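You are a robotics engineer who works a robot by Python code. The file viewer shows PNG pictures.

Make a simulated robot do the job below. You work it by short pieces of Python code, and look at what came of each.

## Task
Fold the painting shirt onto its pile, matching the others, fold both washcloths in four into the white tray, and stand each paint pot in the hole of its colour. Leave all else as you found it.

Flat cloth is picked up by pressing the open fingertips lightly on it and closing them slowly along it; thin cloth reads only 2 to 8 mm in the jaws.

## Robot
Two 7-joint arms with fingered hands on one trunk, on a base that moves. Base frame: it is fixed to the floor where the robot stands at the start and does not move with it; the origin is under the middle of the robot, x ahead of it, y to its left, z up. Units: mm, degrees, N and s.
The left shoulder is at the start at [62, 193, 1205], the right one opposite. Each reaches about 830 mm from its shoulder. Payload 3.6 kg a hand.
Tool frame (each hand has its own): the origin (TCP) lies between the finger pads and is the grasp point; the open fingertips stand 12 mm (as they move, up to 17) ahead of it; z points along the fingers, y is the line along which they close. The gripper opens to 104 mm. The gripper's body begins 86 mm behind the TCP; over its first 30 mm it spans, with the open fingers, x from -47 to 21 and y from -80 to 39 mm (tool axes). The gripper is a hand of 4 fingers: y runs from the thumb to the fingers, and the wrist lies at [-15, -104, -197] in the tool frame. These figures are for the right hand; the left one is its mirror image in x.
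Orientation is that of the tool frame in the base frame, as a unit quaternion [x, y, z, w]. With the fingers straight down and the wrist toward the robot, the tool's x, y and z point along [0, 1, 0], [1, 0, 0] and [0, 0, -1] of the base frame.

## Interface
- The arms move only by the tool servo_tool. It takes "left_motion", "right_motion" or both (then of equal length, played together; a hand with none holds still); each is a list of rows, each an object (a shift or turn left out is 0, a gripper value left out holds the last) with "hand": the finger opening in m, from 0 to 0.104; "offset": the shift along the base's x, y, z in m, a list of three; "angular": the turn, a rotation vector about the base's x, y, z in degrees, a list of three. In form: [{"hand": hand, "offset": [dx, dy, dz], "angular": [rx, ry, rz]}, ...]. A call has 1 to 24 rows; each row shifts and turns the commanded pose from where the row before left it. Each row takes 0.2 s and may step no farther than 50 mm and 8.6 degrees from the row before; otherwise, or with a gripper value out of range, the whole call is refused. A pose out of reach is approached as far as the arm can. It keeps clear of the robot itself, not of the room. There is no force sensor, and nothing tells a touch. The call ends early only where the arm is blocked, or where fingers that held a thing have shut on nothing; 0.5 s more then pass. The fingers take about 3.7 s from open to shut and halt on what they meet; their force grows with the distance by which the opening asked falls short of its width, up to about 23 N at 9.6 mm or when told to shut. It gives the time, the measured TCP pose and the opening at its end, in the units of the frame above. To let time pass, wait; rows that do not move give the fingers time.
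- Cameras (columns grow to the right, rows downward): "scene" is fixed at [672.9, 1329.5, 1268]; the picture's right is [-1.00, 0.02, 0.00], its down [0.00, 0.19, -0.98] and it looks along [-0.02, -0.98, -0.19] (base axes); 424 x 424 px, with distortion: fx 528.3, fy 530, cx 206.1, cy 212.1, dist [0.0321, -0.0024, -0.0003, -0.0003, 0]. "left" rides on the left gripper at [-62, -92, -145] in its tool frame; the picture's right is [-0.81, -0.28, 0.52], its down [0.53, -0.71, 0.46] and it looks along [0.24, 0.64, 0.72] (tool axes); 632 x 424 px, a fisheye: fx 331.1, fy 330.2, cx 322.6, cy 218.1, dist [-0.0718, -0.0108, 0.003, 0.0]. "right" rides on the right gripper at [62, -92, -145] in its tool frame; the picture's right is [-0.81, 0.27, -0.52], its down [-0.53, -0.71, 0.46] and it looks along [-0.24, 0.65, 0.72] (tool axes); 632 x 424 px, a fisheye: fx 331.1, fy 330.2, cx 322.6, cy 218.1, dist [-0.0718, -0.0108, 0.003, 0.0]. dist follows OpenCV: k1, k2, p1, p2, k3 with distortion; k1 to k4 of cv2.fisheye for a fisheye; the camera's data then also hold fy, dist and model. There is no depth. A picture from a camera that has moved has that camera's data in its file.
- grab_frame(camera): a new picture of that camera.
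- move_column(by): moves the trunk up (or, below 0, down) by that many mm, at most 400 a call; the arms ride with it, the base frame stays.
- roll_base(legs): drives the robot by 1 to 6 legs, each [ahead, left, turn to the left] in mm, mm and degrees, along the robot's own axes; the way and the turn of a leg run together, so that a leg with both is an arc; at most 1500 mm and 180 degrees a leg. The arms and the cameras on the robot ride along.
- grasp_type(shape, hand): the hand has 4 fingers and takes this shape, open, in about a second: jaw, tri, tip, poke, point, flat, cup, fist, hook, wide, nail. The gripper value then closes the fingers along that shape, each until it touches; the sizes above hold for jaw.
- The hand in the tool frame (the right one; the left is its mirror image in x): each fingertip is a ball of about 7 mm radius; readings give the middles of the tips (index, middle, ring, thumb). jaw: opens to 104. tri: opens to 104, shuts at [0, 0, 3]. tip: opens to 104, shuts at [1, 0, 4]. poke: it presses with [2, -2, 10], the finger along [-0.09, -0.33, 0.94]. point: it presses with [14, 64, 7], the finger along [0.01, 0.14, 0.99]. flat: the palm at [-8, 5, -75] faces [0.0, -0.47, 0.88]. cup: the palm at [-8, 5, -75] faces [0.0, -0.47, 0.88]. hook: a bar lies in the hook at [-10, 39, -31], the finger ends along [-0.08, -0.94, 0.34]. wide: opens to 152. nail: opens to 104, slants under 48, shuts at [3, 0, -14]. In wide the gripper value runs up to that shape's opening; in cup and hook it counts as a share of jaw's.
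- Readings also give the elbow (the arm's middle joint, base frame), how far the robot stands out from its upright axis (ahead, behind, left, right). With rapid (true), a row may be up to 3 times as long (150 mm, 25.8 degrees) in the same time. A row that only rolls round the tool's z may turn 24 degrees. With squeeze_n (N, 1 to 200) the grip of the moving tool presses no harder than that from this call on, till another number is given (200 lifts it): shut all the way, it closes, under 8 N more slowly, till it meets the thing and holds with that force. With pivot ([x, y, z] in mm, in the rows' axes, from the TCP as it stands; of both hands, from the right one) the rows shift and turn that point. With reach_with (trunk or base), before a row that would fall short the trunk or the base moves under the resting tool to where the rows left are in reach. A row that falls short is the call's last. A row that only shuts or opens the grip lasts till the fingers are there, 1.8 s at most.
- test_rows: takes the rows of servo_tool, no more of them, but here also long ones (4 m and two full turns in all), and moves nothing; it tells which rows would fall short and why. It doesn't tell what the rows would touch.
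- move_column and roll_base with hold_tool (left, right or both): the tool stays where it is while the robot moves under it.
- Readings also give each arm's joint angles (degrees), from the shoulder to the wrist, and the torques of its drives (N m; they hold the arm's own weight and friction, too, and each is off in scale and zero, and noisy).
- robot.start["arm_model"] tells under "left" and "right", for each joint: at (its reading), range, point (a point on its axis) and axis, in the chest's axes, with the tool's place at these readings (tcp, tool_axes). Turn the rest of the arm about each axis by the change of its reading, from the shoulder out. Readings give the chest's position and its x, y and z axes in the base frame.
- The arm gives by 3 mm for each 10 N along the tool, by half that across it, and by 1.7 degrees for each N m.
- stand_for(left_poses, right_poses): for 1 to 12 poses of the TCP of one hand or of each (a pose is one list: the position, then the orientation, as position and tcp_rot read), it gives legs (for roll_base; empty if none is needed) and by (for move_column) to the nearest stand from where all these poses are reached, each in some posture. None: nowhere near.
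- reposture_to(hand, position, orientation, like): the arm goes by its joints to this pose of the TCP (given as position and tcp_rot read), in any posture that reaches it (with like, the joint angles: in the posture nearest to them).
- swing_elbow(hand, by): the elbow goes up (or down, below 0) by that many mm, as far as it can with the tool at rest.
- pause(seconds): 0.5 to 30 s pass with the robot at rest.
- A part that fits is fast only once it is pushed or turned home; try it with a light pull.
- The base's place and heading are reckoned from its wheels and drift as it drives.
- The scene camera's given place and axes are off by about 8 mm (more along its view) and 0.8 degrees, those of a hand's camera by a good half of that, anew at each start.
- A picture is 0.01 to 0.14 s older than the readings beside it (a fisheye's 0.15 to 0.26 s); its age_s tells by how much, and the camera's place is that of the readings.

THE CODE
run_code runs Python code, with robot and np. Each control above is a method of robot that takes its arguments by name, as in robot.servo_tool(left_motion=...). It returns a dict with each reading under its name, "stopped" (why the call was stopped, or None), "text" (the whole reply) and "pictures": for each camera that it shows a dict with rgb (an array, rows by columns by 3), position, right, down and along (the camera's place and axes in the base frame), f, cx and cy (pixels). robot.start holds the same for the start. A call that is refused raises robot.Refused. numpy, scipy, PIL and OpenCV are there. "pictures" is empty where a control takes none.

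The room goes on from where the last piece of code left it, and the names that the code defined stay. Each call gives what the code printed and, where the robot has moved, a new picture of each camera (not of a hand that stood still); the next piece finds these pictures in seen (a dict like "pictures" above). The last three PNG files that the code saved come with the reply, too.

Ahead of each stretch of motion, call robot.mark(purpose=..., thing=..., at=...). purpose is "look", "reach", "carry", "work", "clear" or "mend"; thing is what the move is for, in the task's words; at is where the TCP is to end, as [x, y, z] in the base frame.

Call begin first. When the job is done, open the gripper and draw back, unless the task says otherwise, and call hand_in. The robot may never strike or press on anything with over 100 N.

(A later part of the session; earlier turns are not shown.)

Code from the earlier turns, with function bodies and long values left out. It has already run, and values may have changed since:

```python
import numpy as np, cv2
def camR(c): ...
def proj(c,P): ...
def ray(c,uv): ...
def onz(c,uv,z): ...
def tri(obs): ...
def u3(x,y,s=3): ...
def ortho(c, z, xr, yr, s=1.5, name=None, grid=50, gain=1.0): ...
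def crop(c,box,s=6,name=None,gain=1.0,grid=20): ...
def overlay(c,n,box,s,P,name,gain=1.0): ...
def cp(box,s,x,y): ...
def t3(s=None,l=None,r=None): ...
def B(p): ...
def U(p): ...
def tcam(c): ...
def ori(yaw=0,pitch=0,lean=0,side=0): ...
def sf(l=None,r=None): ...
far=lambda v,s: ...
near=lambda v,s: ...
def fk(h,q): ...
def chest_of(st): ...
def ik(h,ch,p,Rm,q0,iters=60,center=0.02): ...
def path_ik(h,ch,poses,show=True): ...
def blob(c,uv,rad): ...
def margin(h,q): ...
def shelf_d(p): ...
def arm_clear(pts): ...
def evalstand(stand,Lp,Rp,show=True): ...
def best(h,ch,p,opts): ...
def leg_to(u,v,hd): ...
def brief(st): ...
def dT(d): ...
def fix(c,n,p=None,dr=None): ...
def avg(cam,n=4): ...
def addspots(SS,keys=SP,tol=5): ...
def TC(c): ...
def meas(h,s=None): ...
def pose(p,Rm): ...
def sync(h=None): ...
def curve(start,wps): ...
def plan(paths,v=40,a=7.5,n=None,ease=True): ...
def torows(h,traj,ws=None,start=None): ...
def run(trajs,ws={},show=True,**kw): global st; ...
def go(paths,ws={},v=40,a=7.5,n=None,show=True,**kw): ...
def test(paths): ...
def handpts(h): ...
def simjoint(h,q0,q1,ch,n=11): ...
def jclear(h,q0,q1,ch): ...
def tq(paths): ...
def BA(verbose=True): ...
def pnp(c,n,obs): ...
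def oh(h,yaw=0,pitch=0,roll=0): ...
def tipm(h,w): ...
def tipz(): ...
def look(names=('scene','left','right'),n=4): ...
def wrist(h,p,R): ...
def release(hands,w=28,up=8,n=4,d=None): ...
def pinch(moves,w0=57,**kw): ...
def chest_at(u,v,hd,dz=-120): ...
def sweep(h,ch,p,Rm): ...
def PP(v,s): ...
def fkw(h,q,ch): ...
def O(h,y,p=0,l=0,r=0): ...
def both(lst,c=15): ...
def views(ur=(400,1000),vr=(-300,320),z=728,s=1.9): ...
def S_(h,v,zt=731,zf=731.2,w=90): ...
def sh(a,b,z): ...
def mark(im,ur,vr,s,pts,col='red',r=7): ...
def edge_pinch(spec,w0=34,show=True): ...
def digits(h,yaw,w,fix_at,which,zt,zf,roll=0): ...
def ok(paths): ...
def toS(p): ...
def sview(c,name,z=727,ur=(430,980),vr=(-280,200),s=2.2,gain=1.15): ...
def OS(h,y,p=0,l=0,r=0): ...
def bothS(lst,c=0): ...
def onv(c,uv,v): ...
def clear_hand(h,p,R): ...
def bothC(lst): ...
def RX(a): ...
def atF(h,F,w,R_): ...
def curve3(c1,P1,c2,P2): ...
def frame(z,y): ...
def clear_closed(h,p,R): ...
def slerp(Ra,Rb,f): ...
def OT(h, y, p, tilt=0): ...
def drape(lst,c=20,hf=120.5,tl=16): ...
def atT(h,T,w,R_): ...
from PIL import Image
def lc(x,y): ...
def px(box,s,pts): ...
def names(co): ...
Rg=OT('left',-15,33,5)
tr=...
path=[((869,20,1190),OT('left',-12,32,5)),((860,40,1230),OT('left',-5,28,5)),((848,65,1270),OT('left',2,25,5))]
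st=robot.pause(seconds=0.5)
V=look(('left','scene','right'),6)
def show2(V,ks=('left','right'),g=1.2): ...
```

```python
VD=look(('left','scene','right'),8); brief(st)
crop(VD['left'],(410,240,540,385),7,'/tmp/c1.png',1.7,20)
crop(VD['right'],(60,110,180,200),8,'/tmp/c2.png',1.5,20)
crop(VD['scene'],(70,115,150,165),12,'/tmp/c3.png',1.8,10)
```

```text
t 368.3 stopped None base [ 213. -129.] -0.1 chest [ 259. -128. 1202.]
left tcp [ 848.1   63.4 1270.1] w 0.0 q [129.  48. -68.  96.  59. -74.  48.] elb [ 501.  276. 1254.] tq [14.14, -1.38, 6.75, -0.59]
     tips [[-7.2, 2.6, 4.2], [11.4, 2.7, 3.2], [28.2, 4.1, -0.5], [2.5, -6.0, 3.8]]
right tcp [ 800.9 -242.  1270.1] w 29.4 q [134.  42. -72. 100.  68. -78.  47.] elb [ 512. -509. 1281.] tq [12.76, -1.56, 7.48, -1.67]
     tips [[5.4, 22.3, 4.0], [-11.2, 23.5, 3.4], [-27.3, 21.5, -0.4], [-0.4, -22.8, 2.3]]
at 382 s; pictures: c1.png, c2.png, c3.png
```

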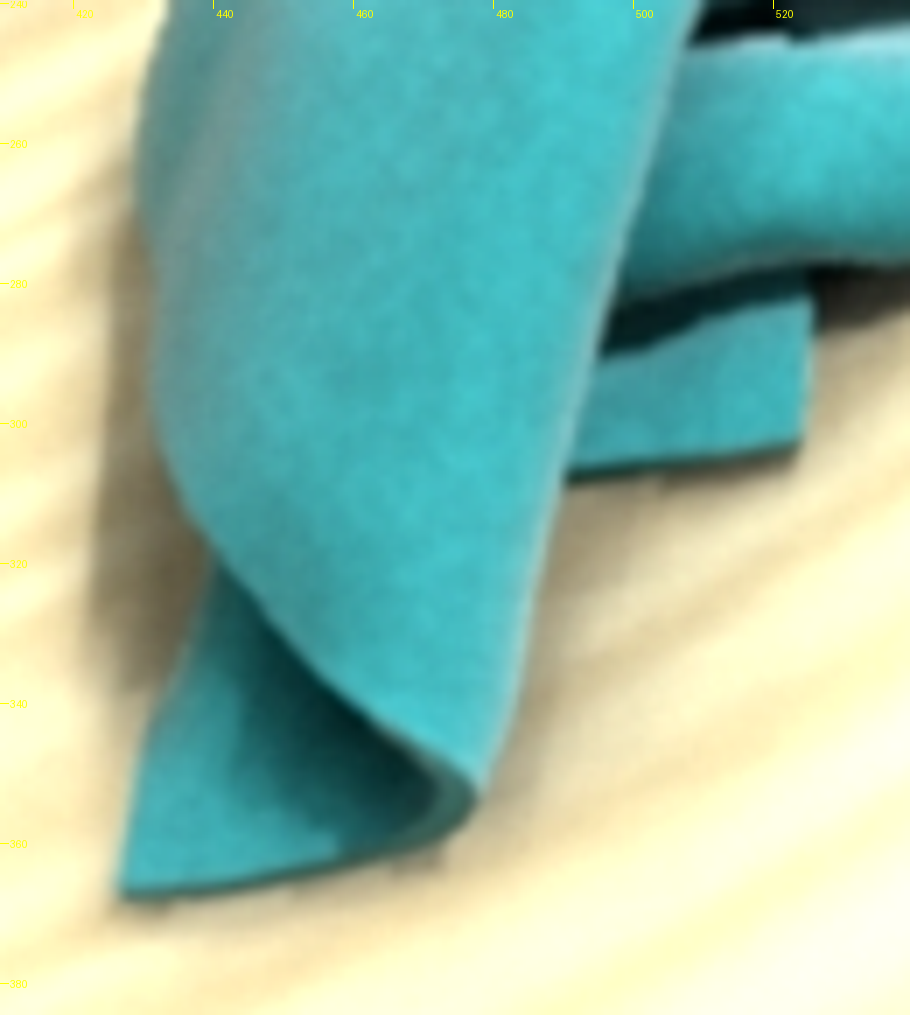

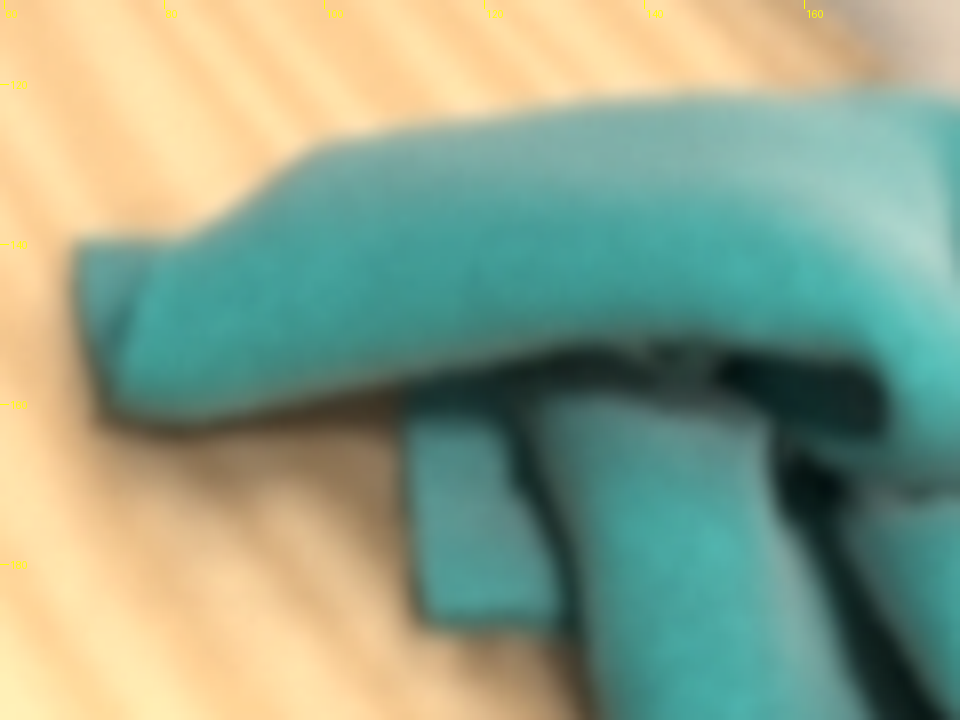

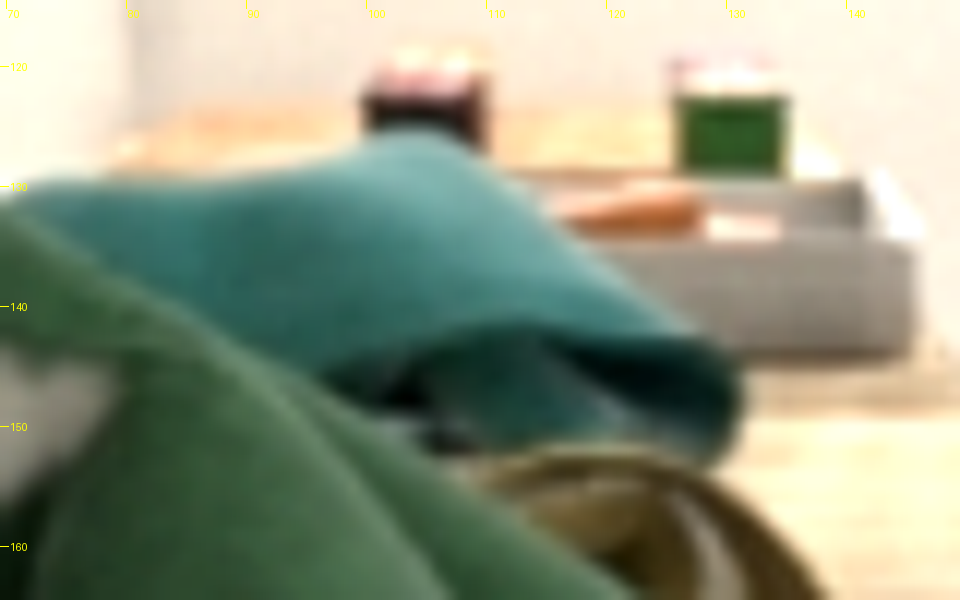

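```python
dl,dr,ds=TC(VD['left']),TC(VD['right']),TC(VD['scene'])
b=(410,240)
print('tip',tri([(dl,px(b,7,[(117,890)])[0]),(dr,px((60,110),8,[(77,245)])[0])]))
print('near',np.round([onz(dl,p,1153.5) for p in px(b,7,[(117,890),(220,885),(320,865),(400,845)])]))
print('far',np.round([onz(dl,p,1154) for p in px(b,7,[(117,890),(130,800),(150,720),(190,650),(218,565)])]))
e_l=px(b,7,[(475,795),(420,745),(330,685),(260,615),(200,535),(160,440),(150,350)])
e_s=px((70,115),12,[(735,450),(745,400),(715,350),(640,335),(530,325),(430,345),(330,375)])
print(np.round(curve3(dl,e_l,ds,e_s)))
e_r=px((60,110),8,[(110,400),(125,330),(160,255),(230,215),(320,150),(450,118)])
print(np.round(curve3(dl,e_l,dr,e_r)))
ortho(dl,1153,(790,950),(-70,90),6,'/tmp/o1.png',10,1.5)
```

```text
tip (array([ 848.6,   42. , 1154.4]), [0.3089483358987293, 0.21040127876290868])
near [[ 850.   42. 1154.]
 [ 844.   31. 1154.]
 [ 840.   21. 1154.]
 [ 837.   12. 1154.]]
far [[ 849.   42. 1154.]
 [ 860.   37. 1154.]
 [ 870.   32. 1154.]
 [ 877.   24. 1154.]
 [ 887.   17. 1154.]]
[[ 834.    3. 1160.]
 [ 837.    6. 1170.]
 [ 846.   11. 1175.]
 [ 858.   15. 1177.]
 [ 871.   17. 1179.]
 [ 890.   17. 1175.]
 [ 910.   13. 1170.]]
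[[ 831.    3. 1164.]
 [ 835.    6. 1173.]
 [ 846.   11. 1175.]
 [ 860.   15. 1175.]
 [ 872.   17. 1177.]
 [ 888.   17. 1178.]
 [ 898.   13. 1181.]]
at 382 s; pictures: o1.png
```

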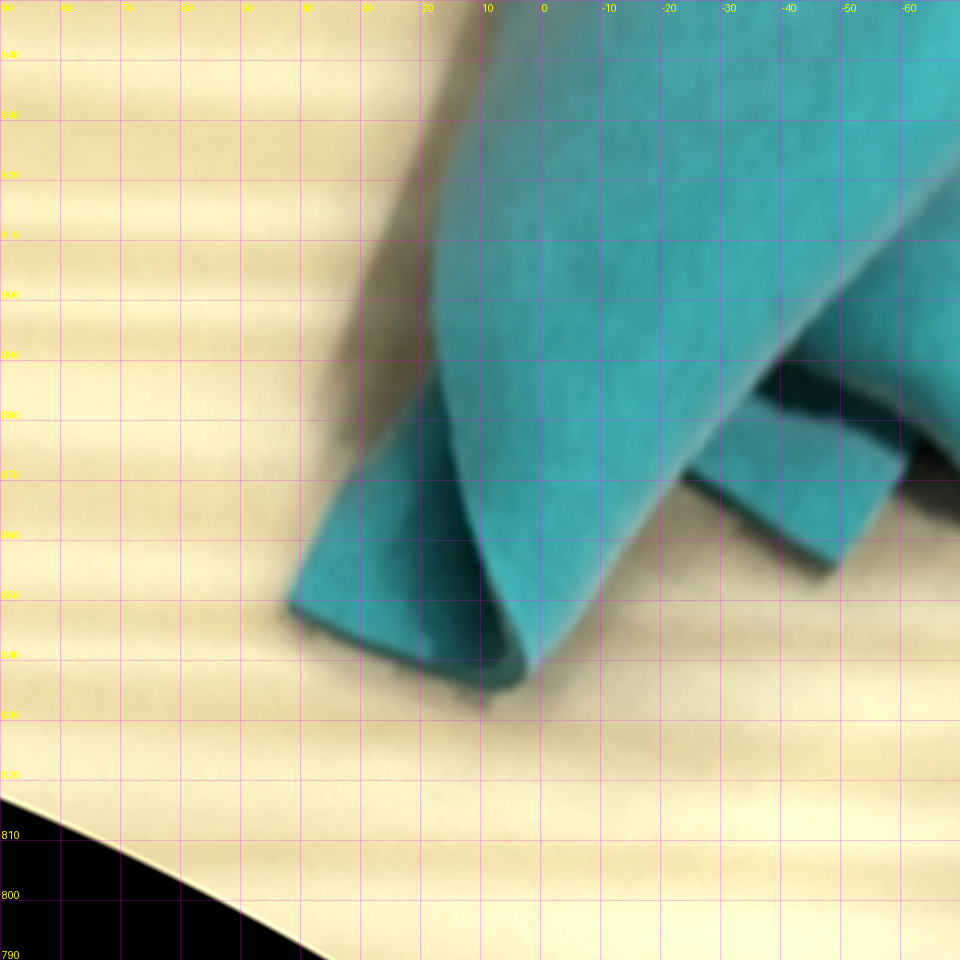

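```python
yv=np.array([np.cos(np.radians(17)),np.sin(np.radians(17))]); Cc=np.array([855.,23.])
w0=44
pT,Rg=digits('left',17,w0,Cc-yv*(w0+15)/2,'t',1157.3,1157.3)
tips=np.array([[-6,(w0+15)/2,4],[11,(w0+15)/2,4],[27,(w0+15)/2,0],[0,-(w0+15)/2,3]])@Rg.T+pT; print(np.round(pT,1),np.round(tips,1))
robot.mark(purpose='mend',thing='teal washcloth',at=[float(x) for x in B(pT)])
path=[(pT+[-2,18,45],Rg),(pT+[-2,9,14],Rg),(pT+[0,1,6],Rg),(pT,Rg)]
ok({'left':path}); go({'left':path},{'left':w0},v=16,show=False)
st=robot.pause(seconds=0.5); tipz(); print(st['left_width'],st['left_fingertips'],meas('left')[0])
V=look(('left','scene'),4)
crop(V['left'],(260,200,440,380),5,'/tmp/c1.png',1.5,20)
```

```text
[ 855.    23.  1160.8] [[ 885.    25.9 1157.3]
 [ 880.    42.1 1157.3]
 [ 875.3   57.4 1161.3]
 [ 826.8   14.4 1157.4]]
left [1158.2 1158.9 1163.  1158.9] [15.03, -0.58, 5.38, -0.07, -0.21, 0.24, -0.05]
right [1273.9 1274.9 1277.8 1260. ] [12.83, -1.41, 7.43, -1.73, -0.94, 0.63, -0.16]
42.9 [[-5.5, 28.6, 4.4], [11.3, 28.7, 3.7], [27.4, 29.0, -0.3], [0.1, -29.0, 3.1]] [ 854.9   22.1 1162.3]
at 385 s; pictures: scene, left, c1.png
```

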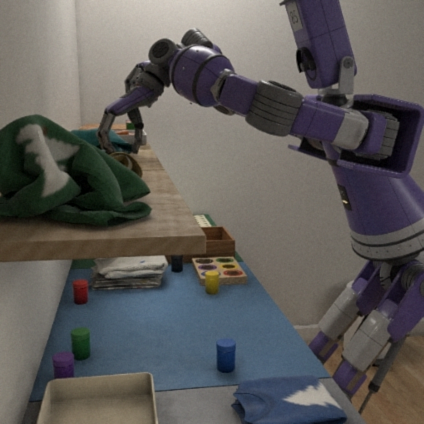

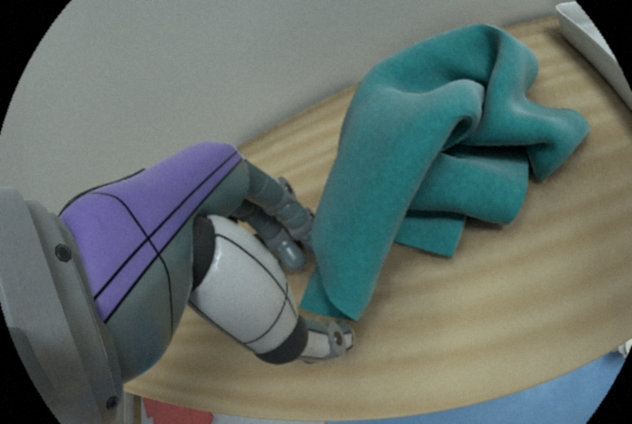

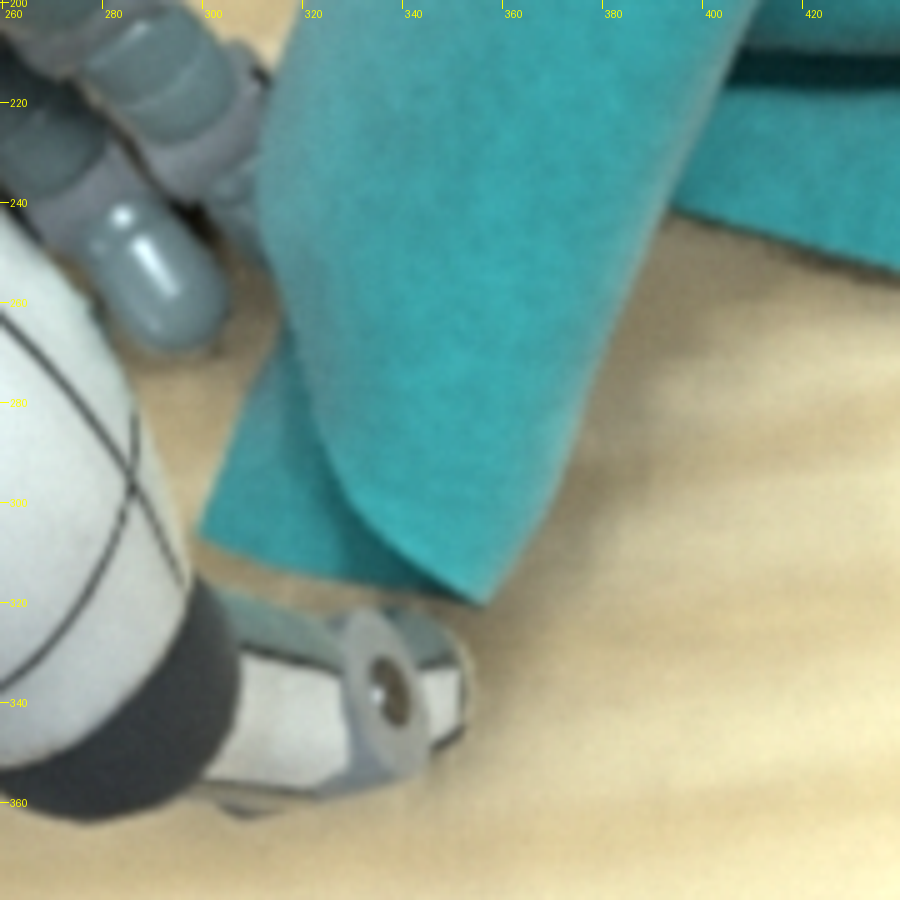

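```python
pinch({'left':(0,-1.5,0.5)},w0=44,show=False)
st=robot.pause(seconds=0.5); tipz(); print(st['left_width'],st['left_fingertips'],meas('left')[0])
V=look(('left','scene'),4)
crop(V['left'],(260,200,440,380),5,'/tmp/c1.png',1.5,20)
crop(V['scene'],(75,110,155,170),12,'/tmp/c2.png',1.8,10)
```

```text
left [1159.8 1159.4 1162.2 1162. ] [17.11, -0.21, 6.46, -0.22, -0.45, 0.35, -0.05]
right [1274.  1275.  1277.9 1260.1] [12.87, -1.58, 7.43, -1.66, -0.95, 0.64, -0.13]
11.4 [[-6.8, 10.7, 2.3], [10.7, 11.0, 2.8], [27.3, 8.9, 0.0], [-1.2, -6.3, -0.1]] [ 854.6   21.  1162. ]
at 388 s; pictures: scene, left, c1.png, c2.png
```

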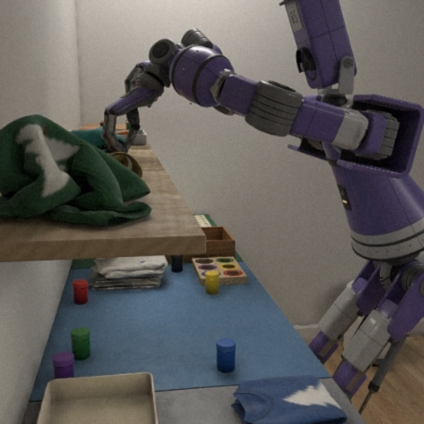

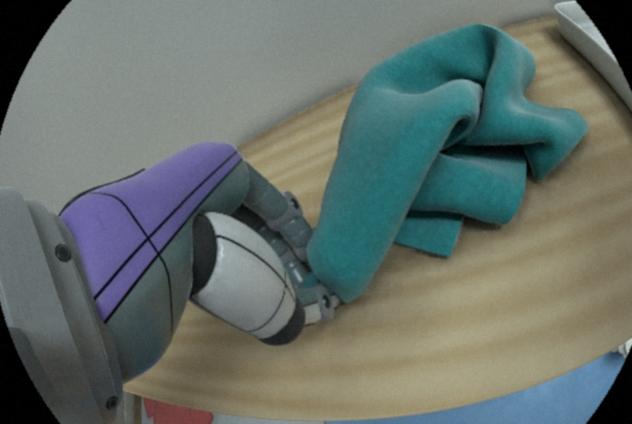

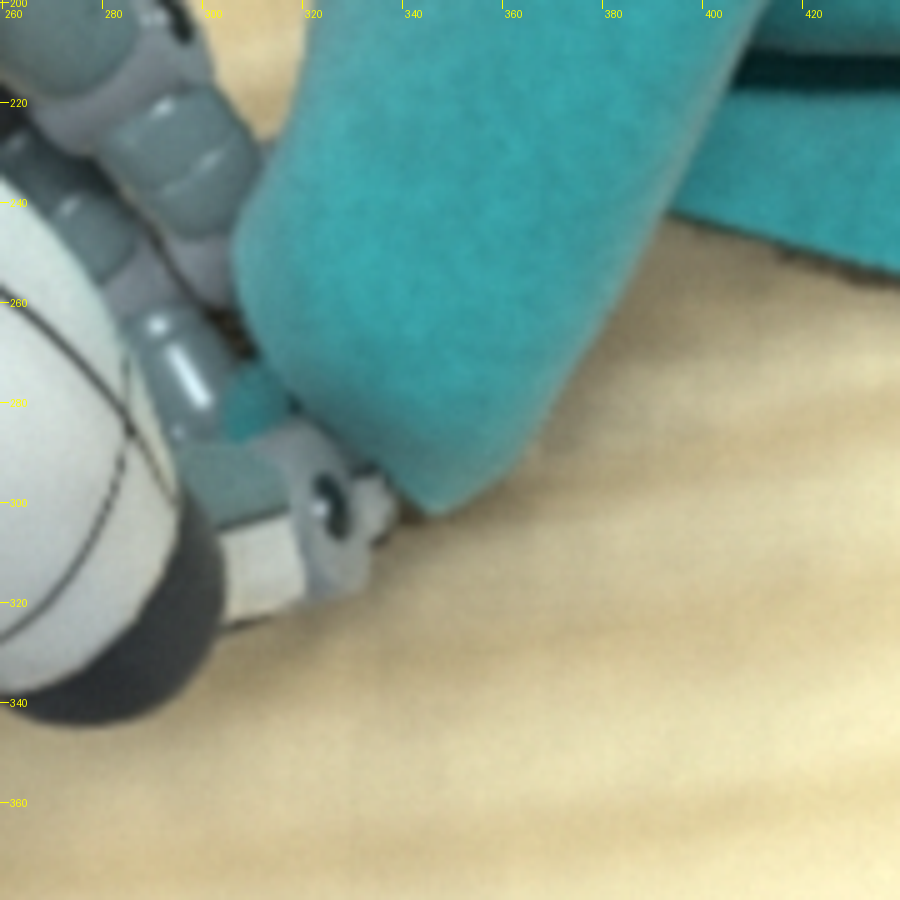

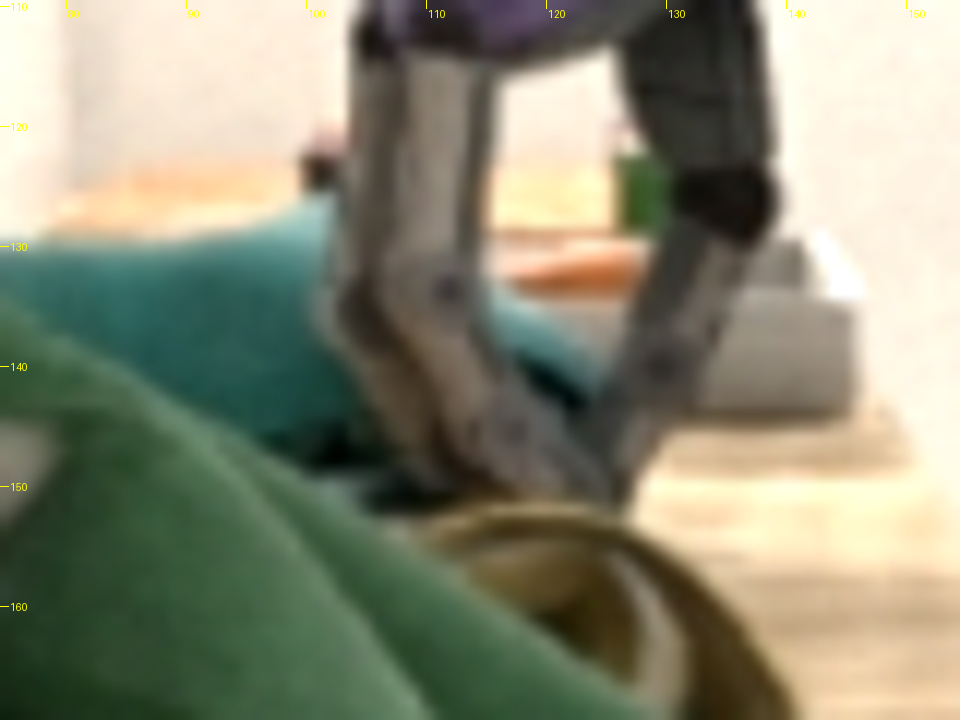

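```python
robot.mark(purpose='work',thing='teal washcloth',at=[float(x) for x in B((840,70,1270))])
path=[((854,23,1185),O('left',-15,3)),((850,40,1225),O('left',-8,10)),((840,70,1270),O('left',0,17))]
ok({'left':path}); go({'left':path},v=14,show=False)
st=robot.pause(seconds=0.5); print(st['left_width'],st['left_fingertips'])
V=look(('left','right'),3)
show2(V,('left','right'))
```

```text
8.4 [[-4.9, 11.4, 4.2], [10.3, 9.5, 3.2], [26.8, 6.4, 0.0], [-1.2, -6.3, -0.1]]
at 391 s; pictures: scene, left, v_left.png, v_right.png
```

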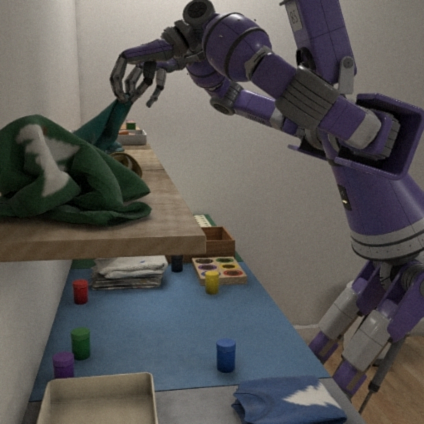

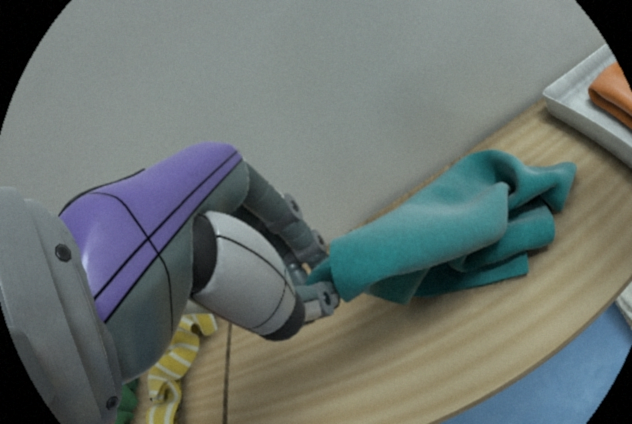

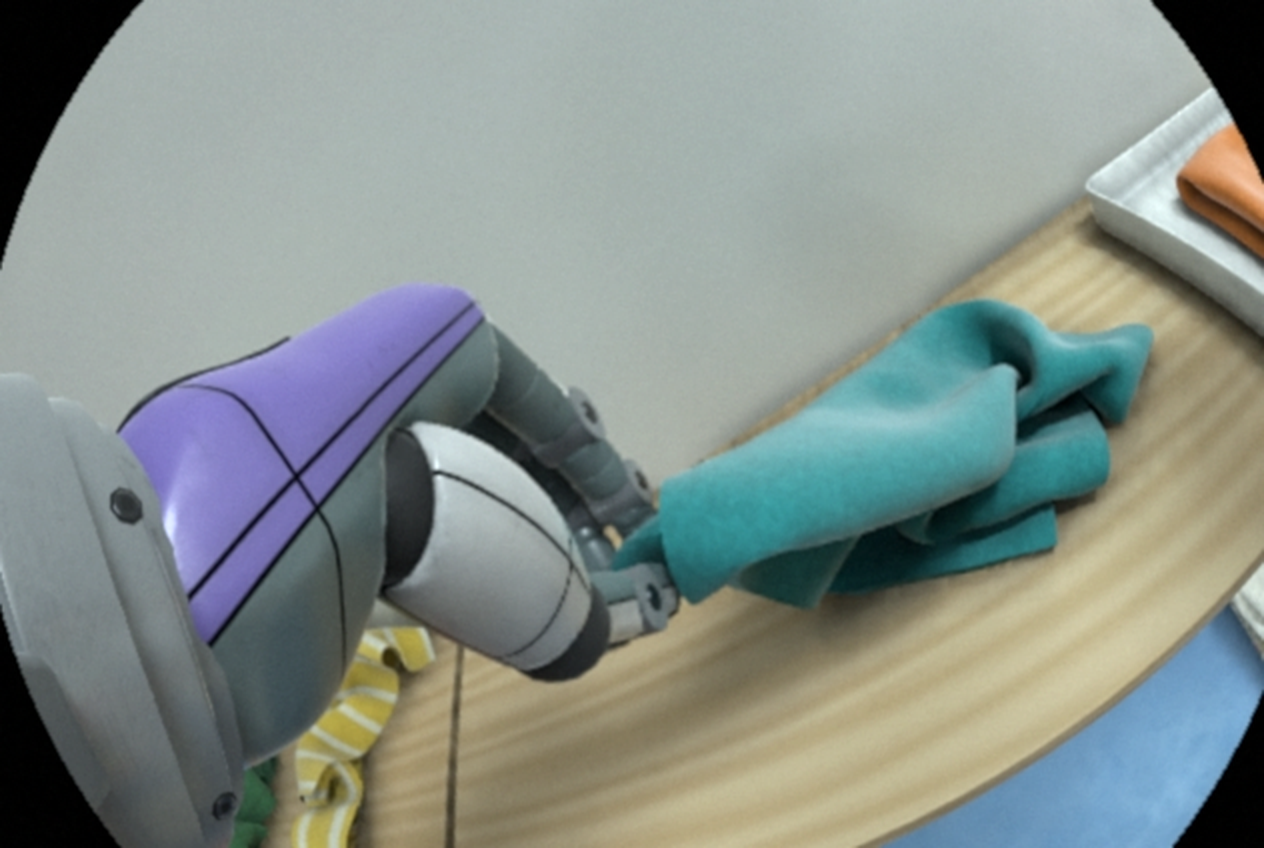

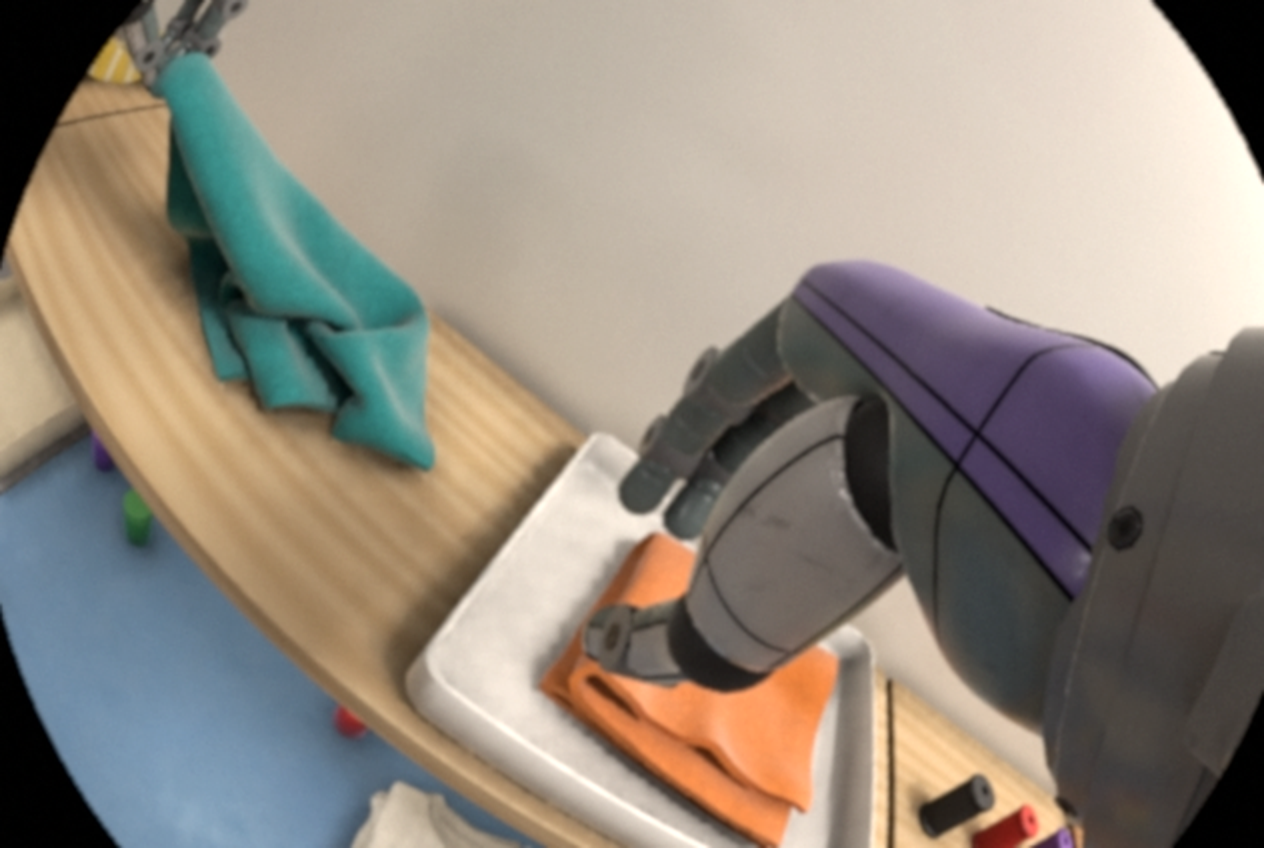

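```python
paths={'left':[((815,62,1340),O('left',4,20)),((760,40,1400),O('left',8,24)),((690,20,1420),O('left',10,26))],
       'right':[((770,-235,1265),O('right',18,22)),((725,-222,1250),O('right',26,26)),((680,-200,1225),O('right',35,30))]}
print(tq(paths))
robot.mark(purpose='work',thing='teal washcloth',at=[float(x) for x in B((690,20,1420))])
ok(paths); go(paths,{'right':40},v=24)
st=robot.pause(seconds=1.5)
V=look(('left','right','scene'),3)
show2(V,('left','right','scene'))
```

```text
['every row is in reach']
left err [-0.6 -0.8 -0.2] 0.2 deg
right err [-0.2  0.9 -0.1] 0.5 deg
t 393.9 stopped None base [ 213. -129.] -0.1 chest [ 259. -129. 1201.]
left tcp [ 689.6   18.4 1419.8] w 8.2 q [150.  44. -59. 100.  77. -97.  46.] elb [ 471.  259. 1343.] tq [10.65, -2.91, 4.54, -2.75]
     tips [[-5.2, 11.7, 3.6], [10.3, 9.5, 3.2], [26.8, 6.4, 0.0], [-2.0, -5.7, 0.6]]
right tcp [ 680.1 -199.8 1224.9] w 37.6 q [125.  59. -65. 132.  69. -61.  49.] elb [ 455. -576. 1232.] tq [9.17, -1.48, 6.59, -2.2]
     tips [[6.0, 26.2, 3.2], [-11.6, 27.8, 3.9], [-28.8, 27.2, 0.6], [0.4, -28.7, 2.7]]
NOTE ["left joints allow a turn about the tool's z of: [110.0, -50.0]", "right joints allow a turn about the tool's z of: [130.0, -210.0]"]
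at 398 s; pictures: scene, right, left, v_left.png, v_right.png, v_scene.png
```

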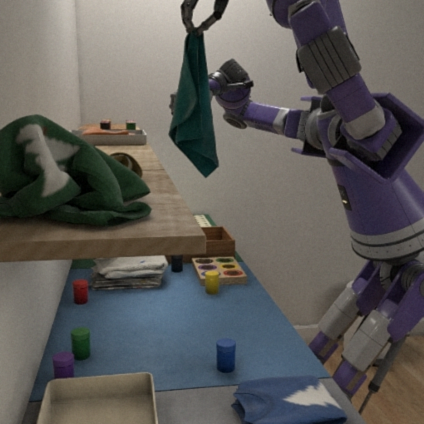

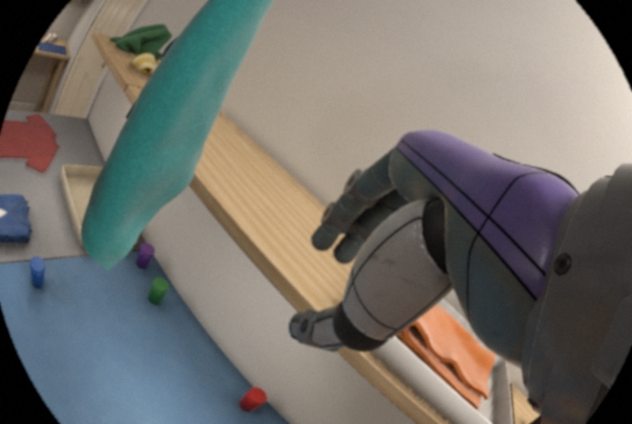

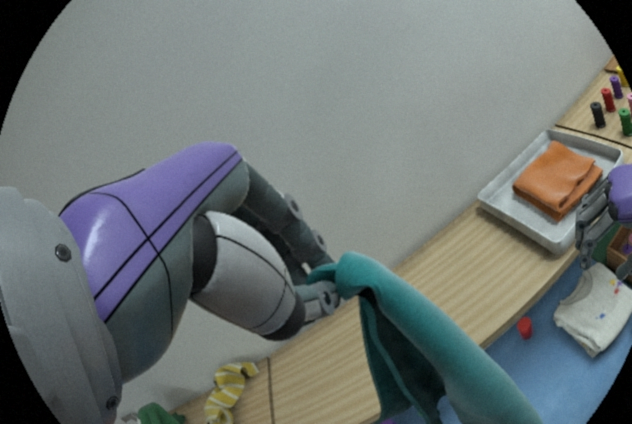

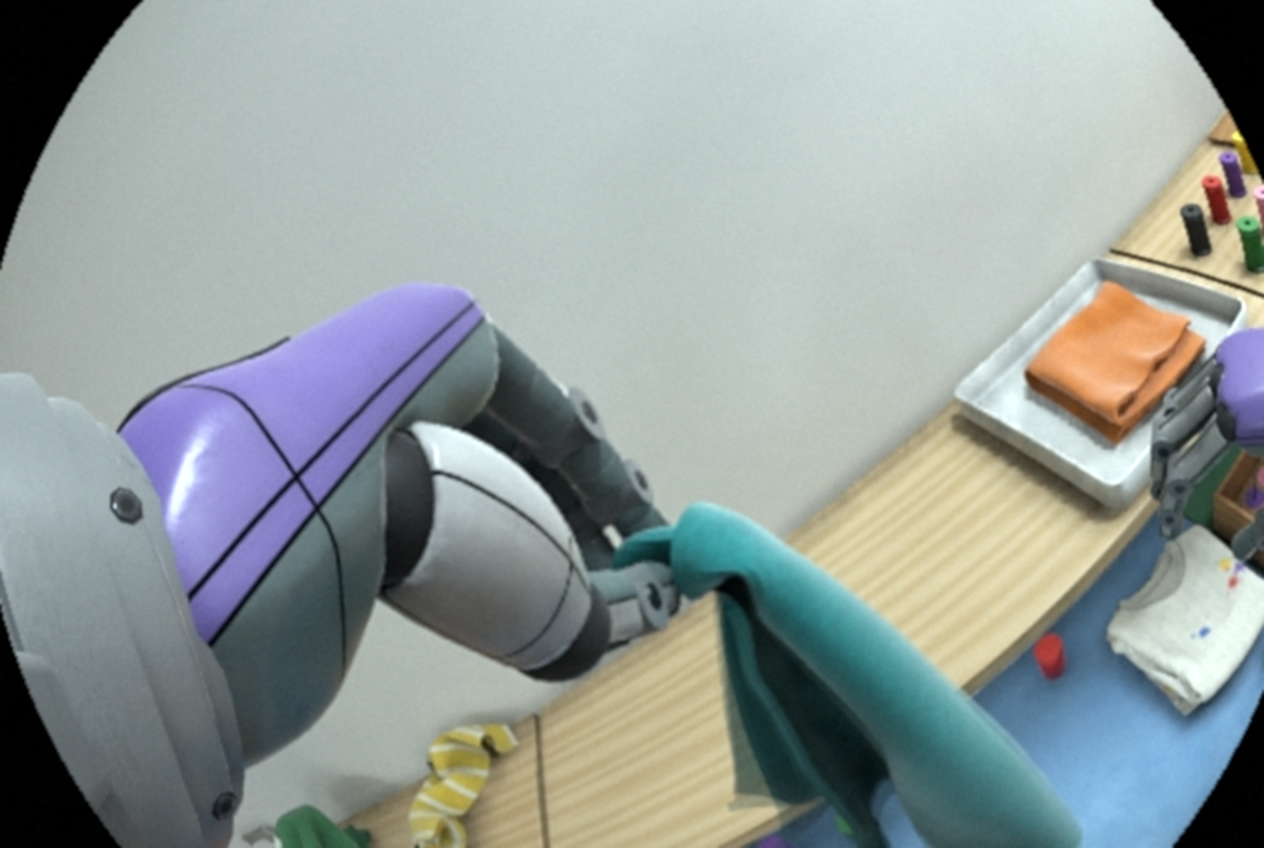

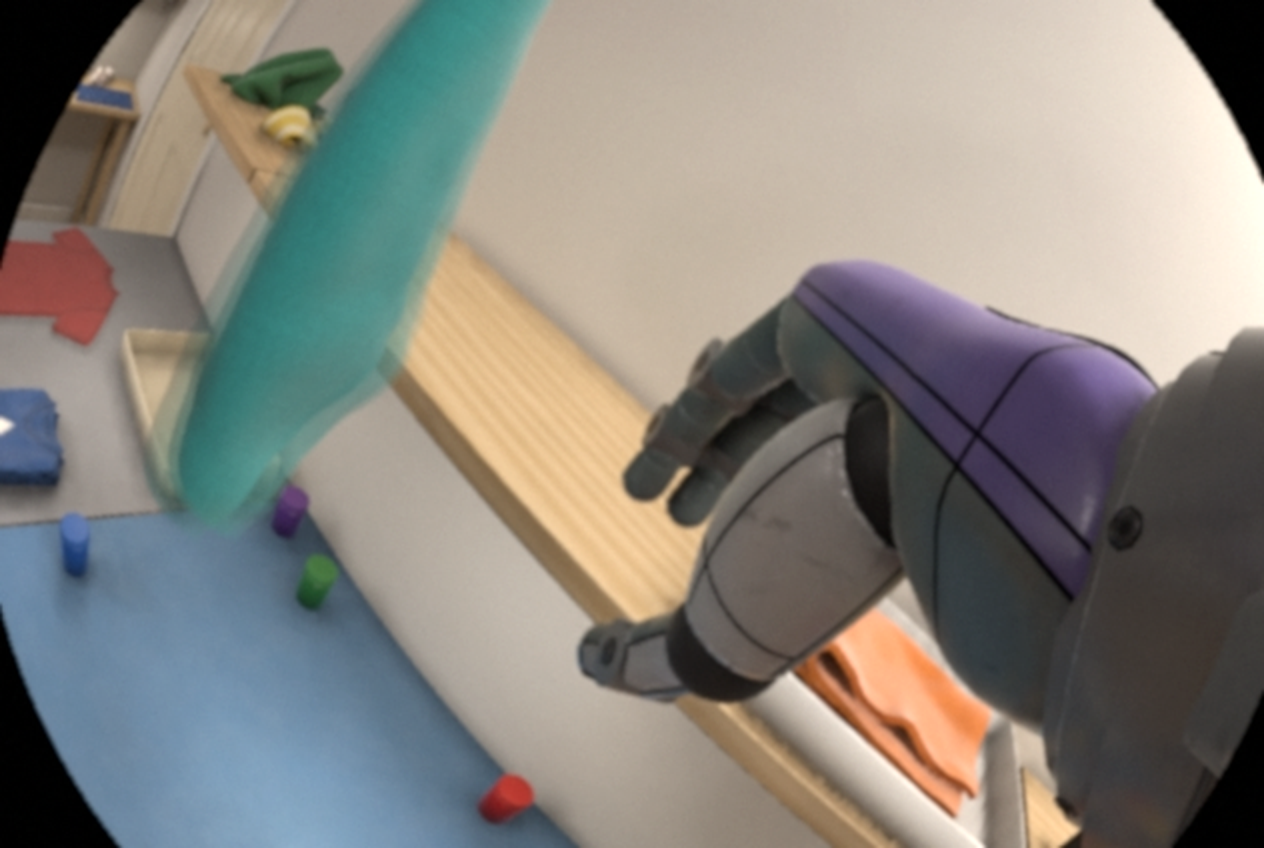

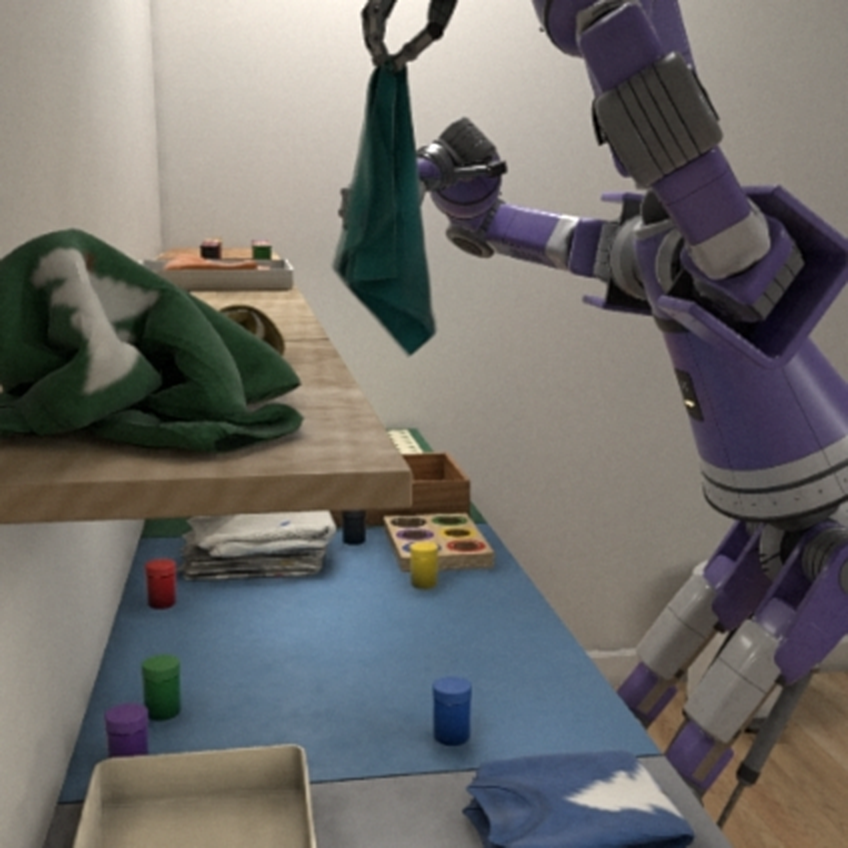

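```python
st=robot.pause(seconds=5)
V=look(('left','right','scene'),3); VE=V
print(st['left_width'])
crop(V['scene'],(150,20,235,185),6,'/tmp/c1.png',2.4,10)
crop(V['left'],(290,235,560,424),4,'/tmp/c2.png',1.8,20)
crop(V['right'],(60,0,300,280),4,'/tmp/c3.png',1.5,20)
```

```text
8.2
at 406 s; pictures: scene, c1.png, c2.png, c3.png
```

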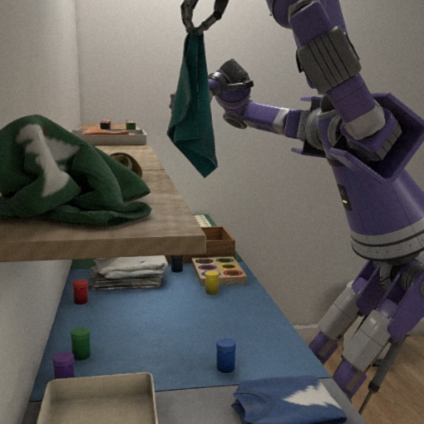

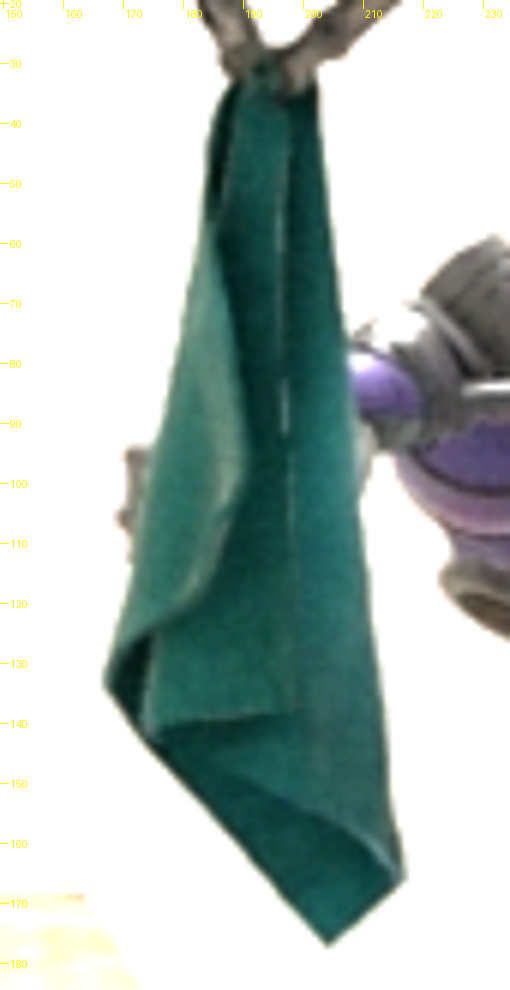

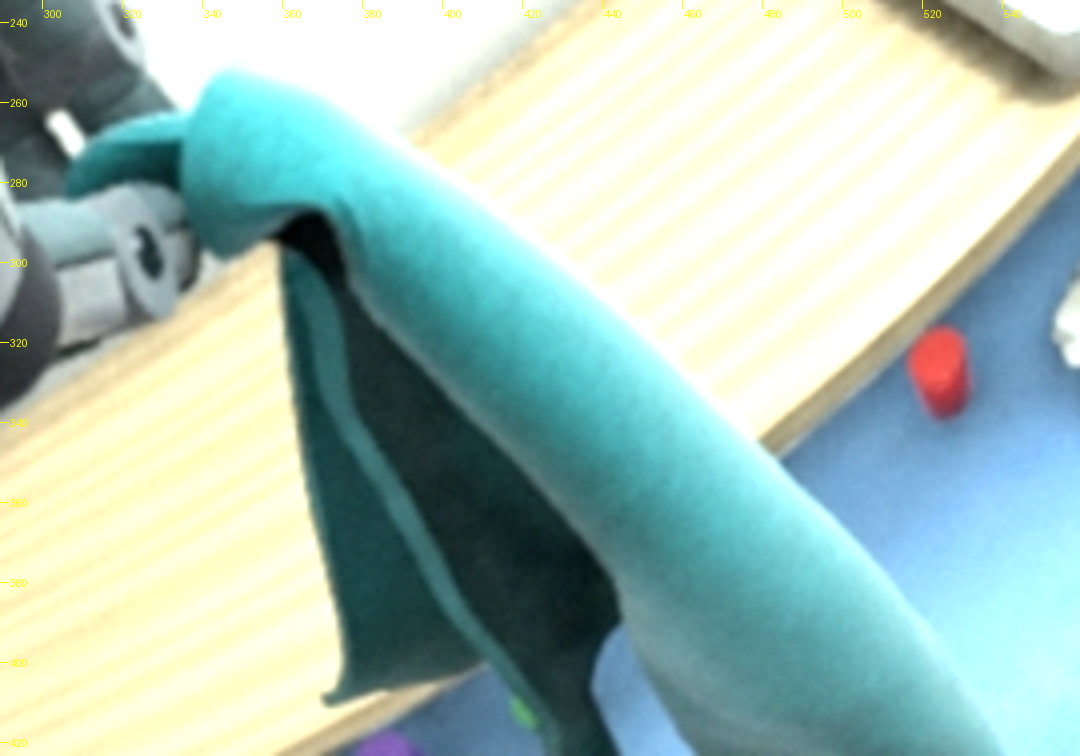

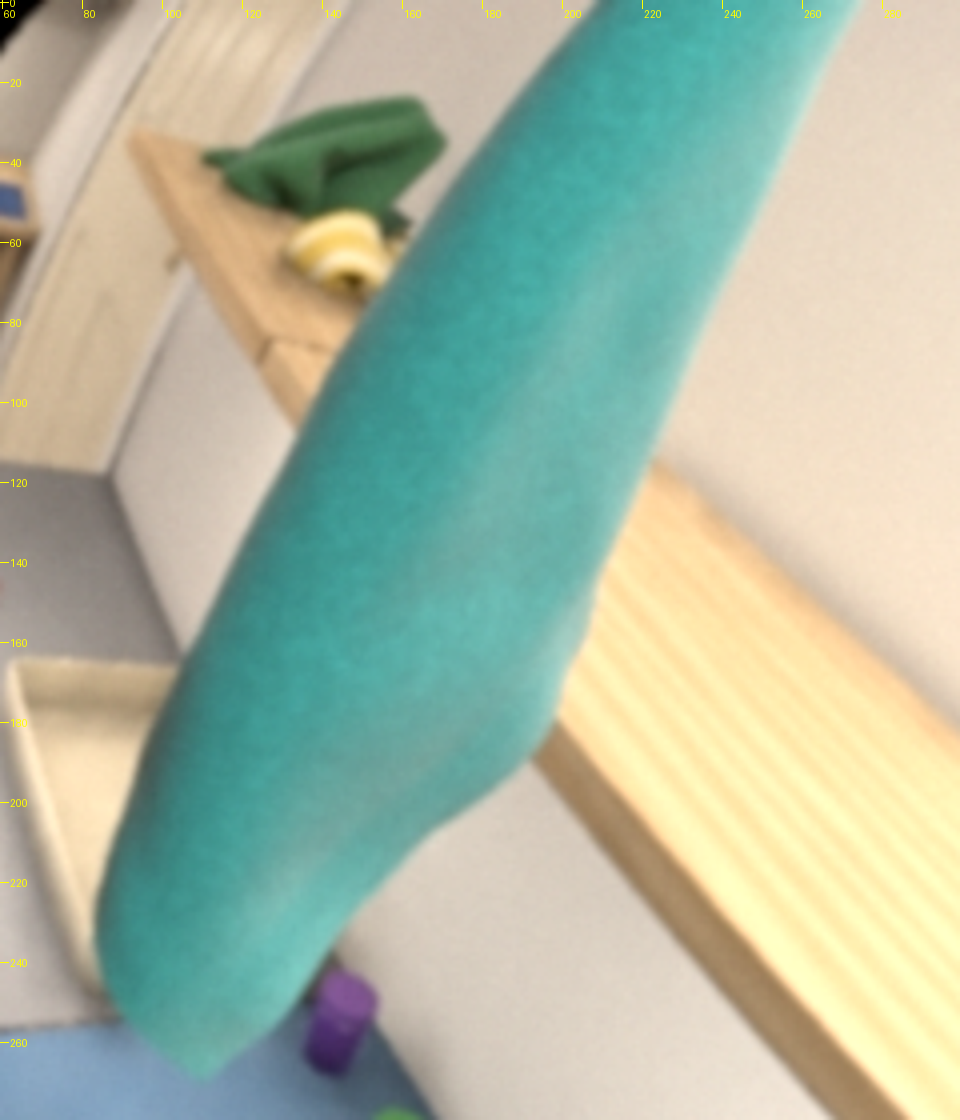

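```python
el,er,es=TC(VE['left']),TC(VE['right']),TC(VE['scene'])
bl_=(290,235); bs_=(150,20)
E_l=px(bl_,4,[(325,700)])[0]
for q in [(243,470),(235,500),(220,550),(200,590)]:
    print(q,tri([(el,E_l),(es,px(bs_,6,[q])[0])]))
e1_l=px(bl_,4,[(280,260),(292,380),(310,490),(335,600),(345,670),(325,700),(400,685),(480,665)])
e1_s=px(bs_,6,[(215,130),(208,200),(222,270),(238,380),(245,460),(232,510),(205,590),(150,628),(108,675)])
print(np.round(curve3(el,e1_l,es,e1_s)))
e2_l=px(bl_,4,[(305,275),(330,340),(340,410),(400,500),(450,600),(520,690),(555,745)])
e2_s=px(bs_,6,[(285,120),(282,230),(284,350),(287,480),(292,600),(292,712)])
print(np.round(curve3(el,e2_l,es,e2_s)))
print('bottom',tri([(es,px(bs_,6,[(328,945)])[0]),(er,px((60,0),4,[(203,1080)])[0])]))
print('far',tri([(es,px(bs_,6,[(106,682)])[0]),(er,px((60,0),4,[(545,740)])[0])]))
print('near',tri([(es,px(bs_,6,[(404,878)])[0]),(er,px((60,0),4,[(97,960)])[0])]))
print('B', [np.round(onv(es,px(bs_,6,[(292,712)])[0],v)) for v in (0,20,40)])
```

```text
(243, 470) (array([ 705.7,   72.2, 1273.5]), [1.736239769307881, 0.8520398302408081])
(235, 500) (array([ 710.4,   75.7, 1263.9]), [0.13734683714721968, 0.10173226155697206])
(220, 550) (array([ 718.7,   81.7, 1247.9]), [2.048642894323928, 1.044996166402652])
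(200, 590) (array([ 727.1,   86.9, 1234.5]), [2.575105325715552, 1.3915599595303783])
[[ 711.   12. 1381.]
 [ 711.   25. 1357.]
 [ 709.   37. 1333.]
 [ 706.   51. 1302.]
 [ 705.   64. 1278.]
 [ 711.   76. 1262.]
 [ 716.   64. 1244.]
 [ 717.   47. 1231.]]
[[ 683.    6. 1398.]
 [ 684.   10. 1384.]
 [ 685.   16. 1370.]
 [ 686.   21. 1342.]
 [ 686.   28. 1307.]
 [ 686.   34. 1260.]
 [ 685.   40. 1226.]]
bottom (array([ 655.3,  -56.4, 1084.5]), [0.39424331125849044, 0.8917124565584201])
far (array([ 739.5,  -41.1, 1182.3]), [5.7813944723807875, 14.00978206223064])
near (array([ 625.1,  -44. , 1112.9]), [0.7478242981216398, 1.7890423100035868])
B [array([ 679.,    0., 1184.]), array([ 682.,   20., 1185.]), array([ 685.,   40., 1187.])]
at 406 s; pictures: none, as the robot has not moved
```

```python
paths={'left':[((675,12,1412),O('left',52,23)),((660,5,1400),O('left',95,20))],
       'right':[((715,-160,1245),O('right',55,26)),((745,-100,1262),O('right',75,22))]}
print(tq(paths))
evalstand((213,-128,0,-10),[paths['left'][-1]],[paths['right'][-1],((705,-5,1250),O('right',85,20)),((705,-5,1250),OT('right',85,20,15))])
```

```text
['every row is in reach']
   left (660, 5, 1400) m 16 [149.  38. -74.  58. 148. -99. -42.] elb [ 494.  233. 1346.] ez 1298..1375 shelf 344
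   right (745, -100, 1262) m 47 [123.  29. -60.  83. 110. -67. -17.] elb [ 558. -451. 1245.] ez 1147..1368 shelf 227
   right (705, -5, 1250) m 41 [127.  18. -68.  80. 115. -63. -19.] elb [ 574. -392. 1266.] ez 1148..1370 shelf 230
   right (705, -5, 1250) m 46 [118.  24. -64.  88. 118. -49. -23.] elb [ 571. -425. 1220.] ez 1100..1323 shelf 198
at 406 s; pictures: scene
```

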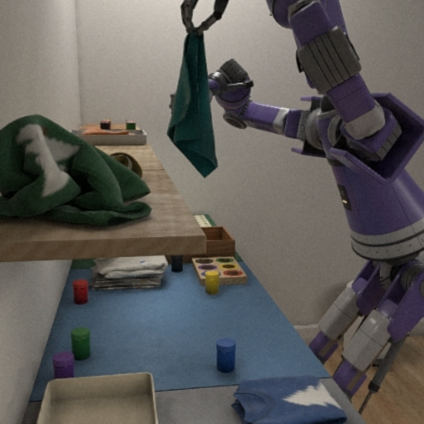

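```python
robot.mark(purpose='reach',thing='teal washcloth',at=[float(x) for x in B((715,-10,1245))])
go(paths,{'right':44},v=20,a=5)
st=robot.pause(seconds=3)
V=look(('left','right','scene'),3); VF=V
show2(V,('left','right'))
crop(V['scene'],(150,20,250,195),6,'/tmp/c1.png',2.4,10)
```

```text
left err [ 0.  -0.6  0.3] 0.1 deg
right err [-0.   0.1 -0.1] 0.4 deg
t 410.0 stopped None base [ 213. -129.] -0.1 chest [ 259. -129. 1201.]
left tcp [ 660.2    3.6 1400.3] w 8.2 q [ 136.   30.  -40.   57.  125. -110.  -31.] elb [ 533.  203. 1309.] tq [14.34, -1.19, 3.64, 1.45]
     tips [[-5.2, 11.7, 3.6], [11.4, 7.7, 2.2], [26.8, 6.4, 0.0], [-3.9, -6.2, 1.0]]
right tcp [ 745.2 -100.6 1261.9] w 42.6 q [124.  29. -61.  83. 111. -67. -17.] elb [ 556. -452. 1245.] tq [14.4, -0.45, 7.38, -0.77]
     tips [[6.7, 28.3, 4.5], [-11.1, 28.5, 4.6], [-27.2, 29.2, -0.3], [-0.1, -30.0, 3.0]]
NOTE ["left joints allow a turn about the tool's z of: [10.0, -130.0]", "right joints allow a turn about the tool's z of: [170.0, -60.0]"]
at 413 s; pictures: scene, right, left, v_left.png, v_right.png, c1.png
```

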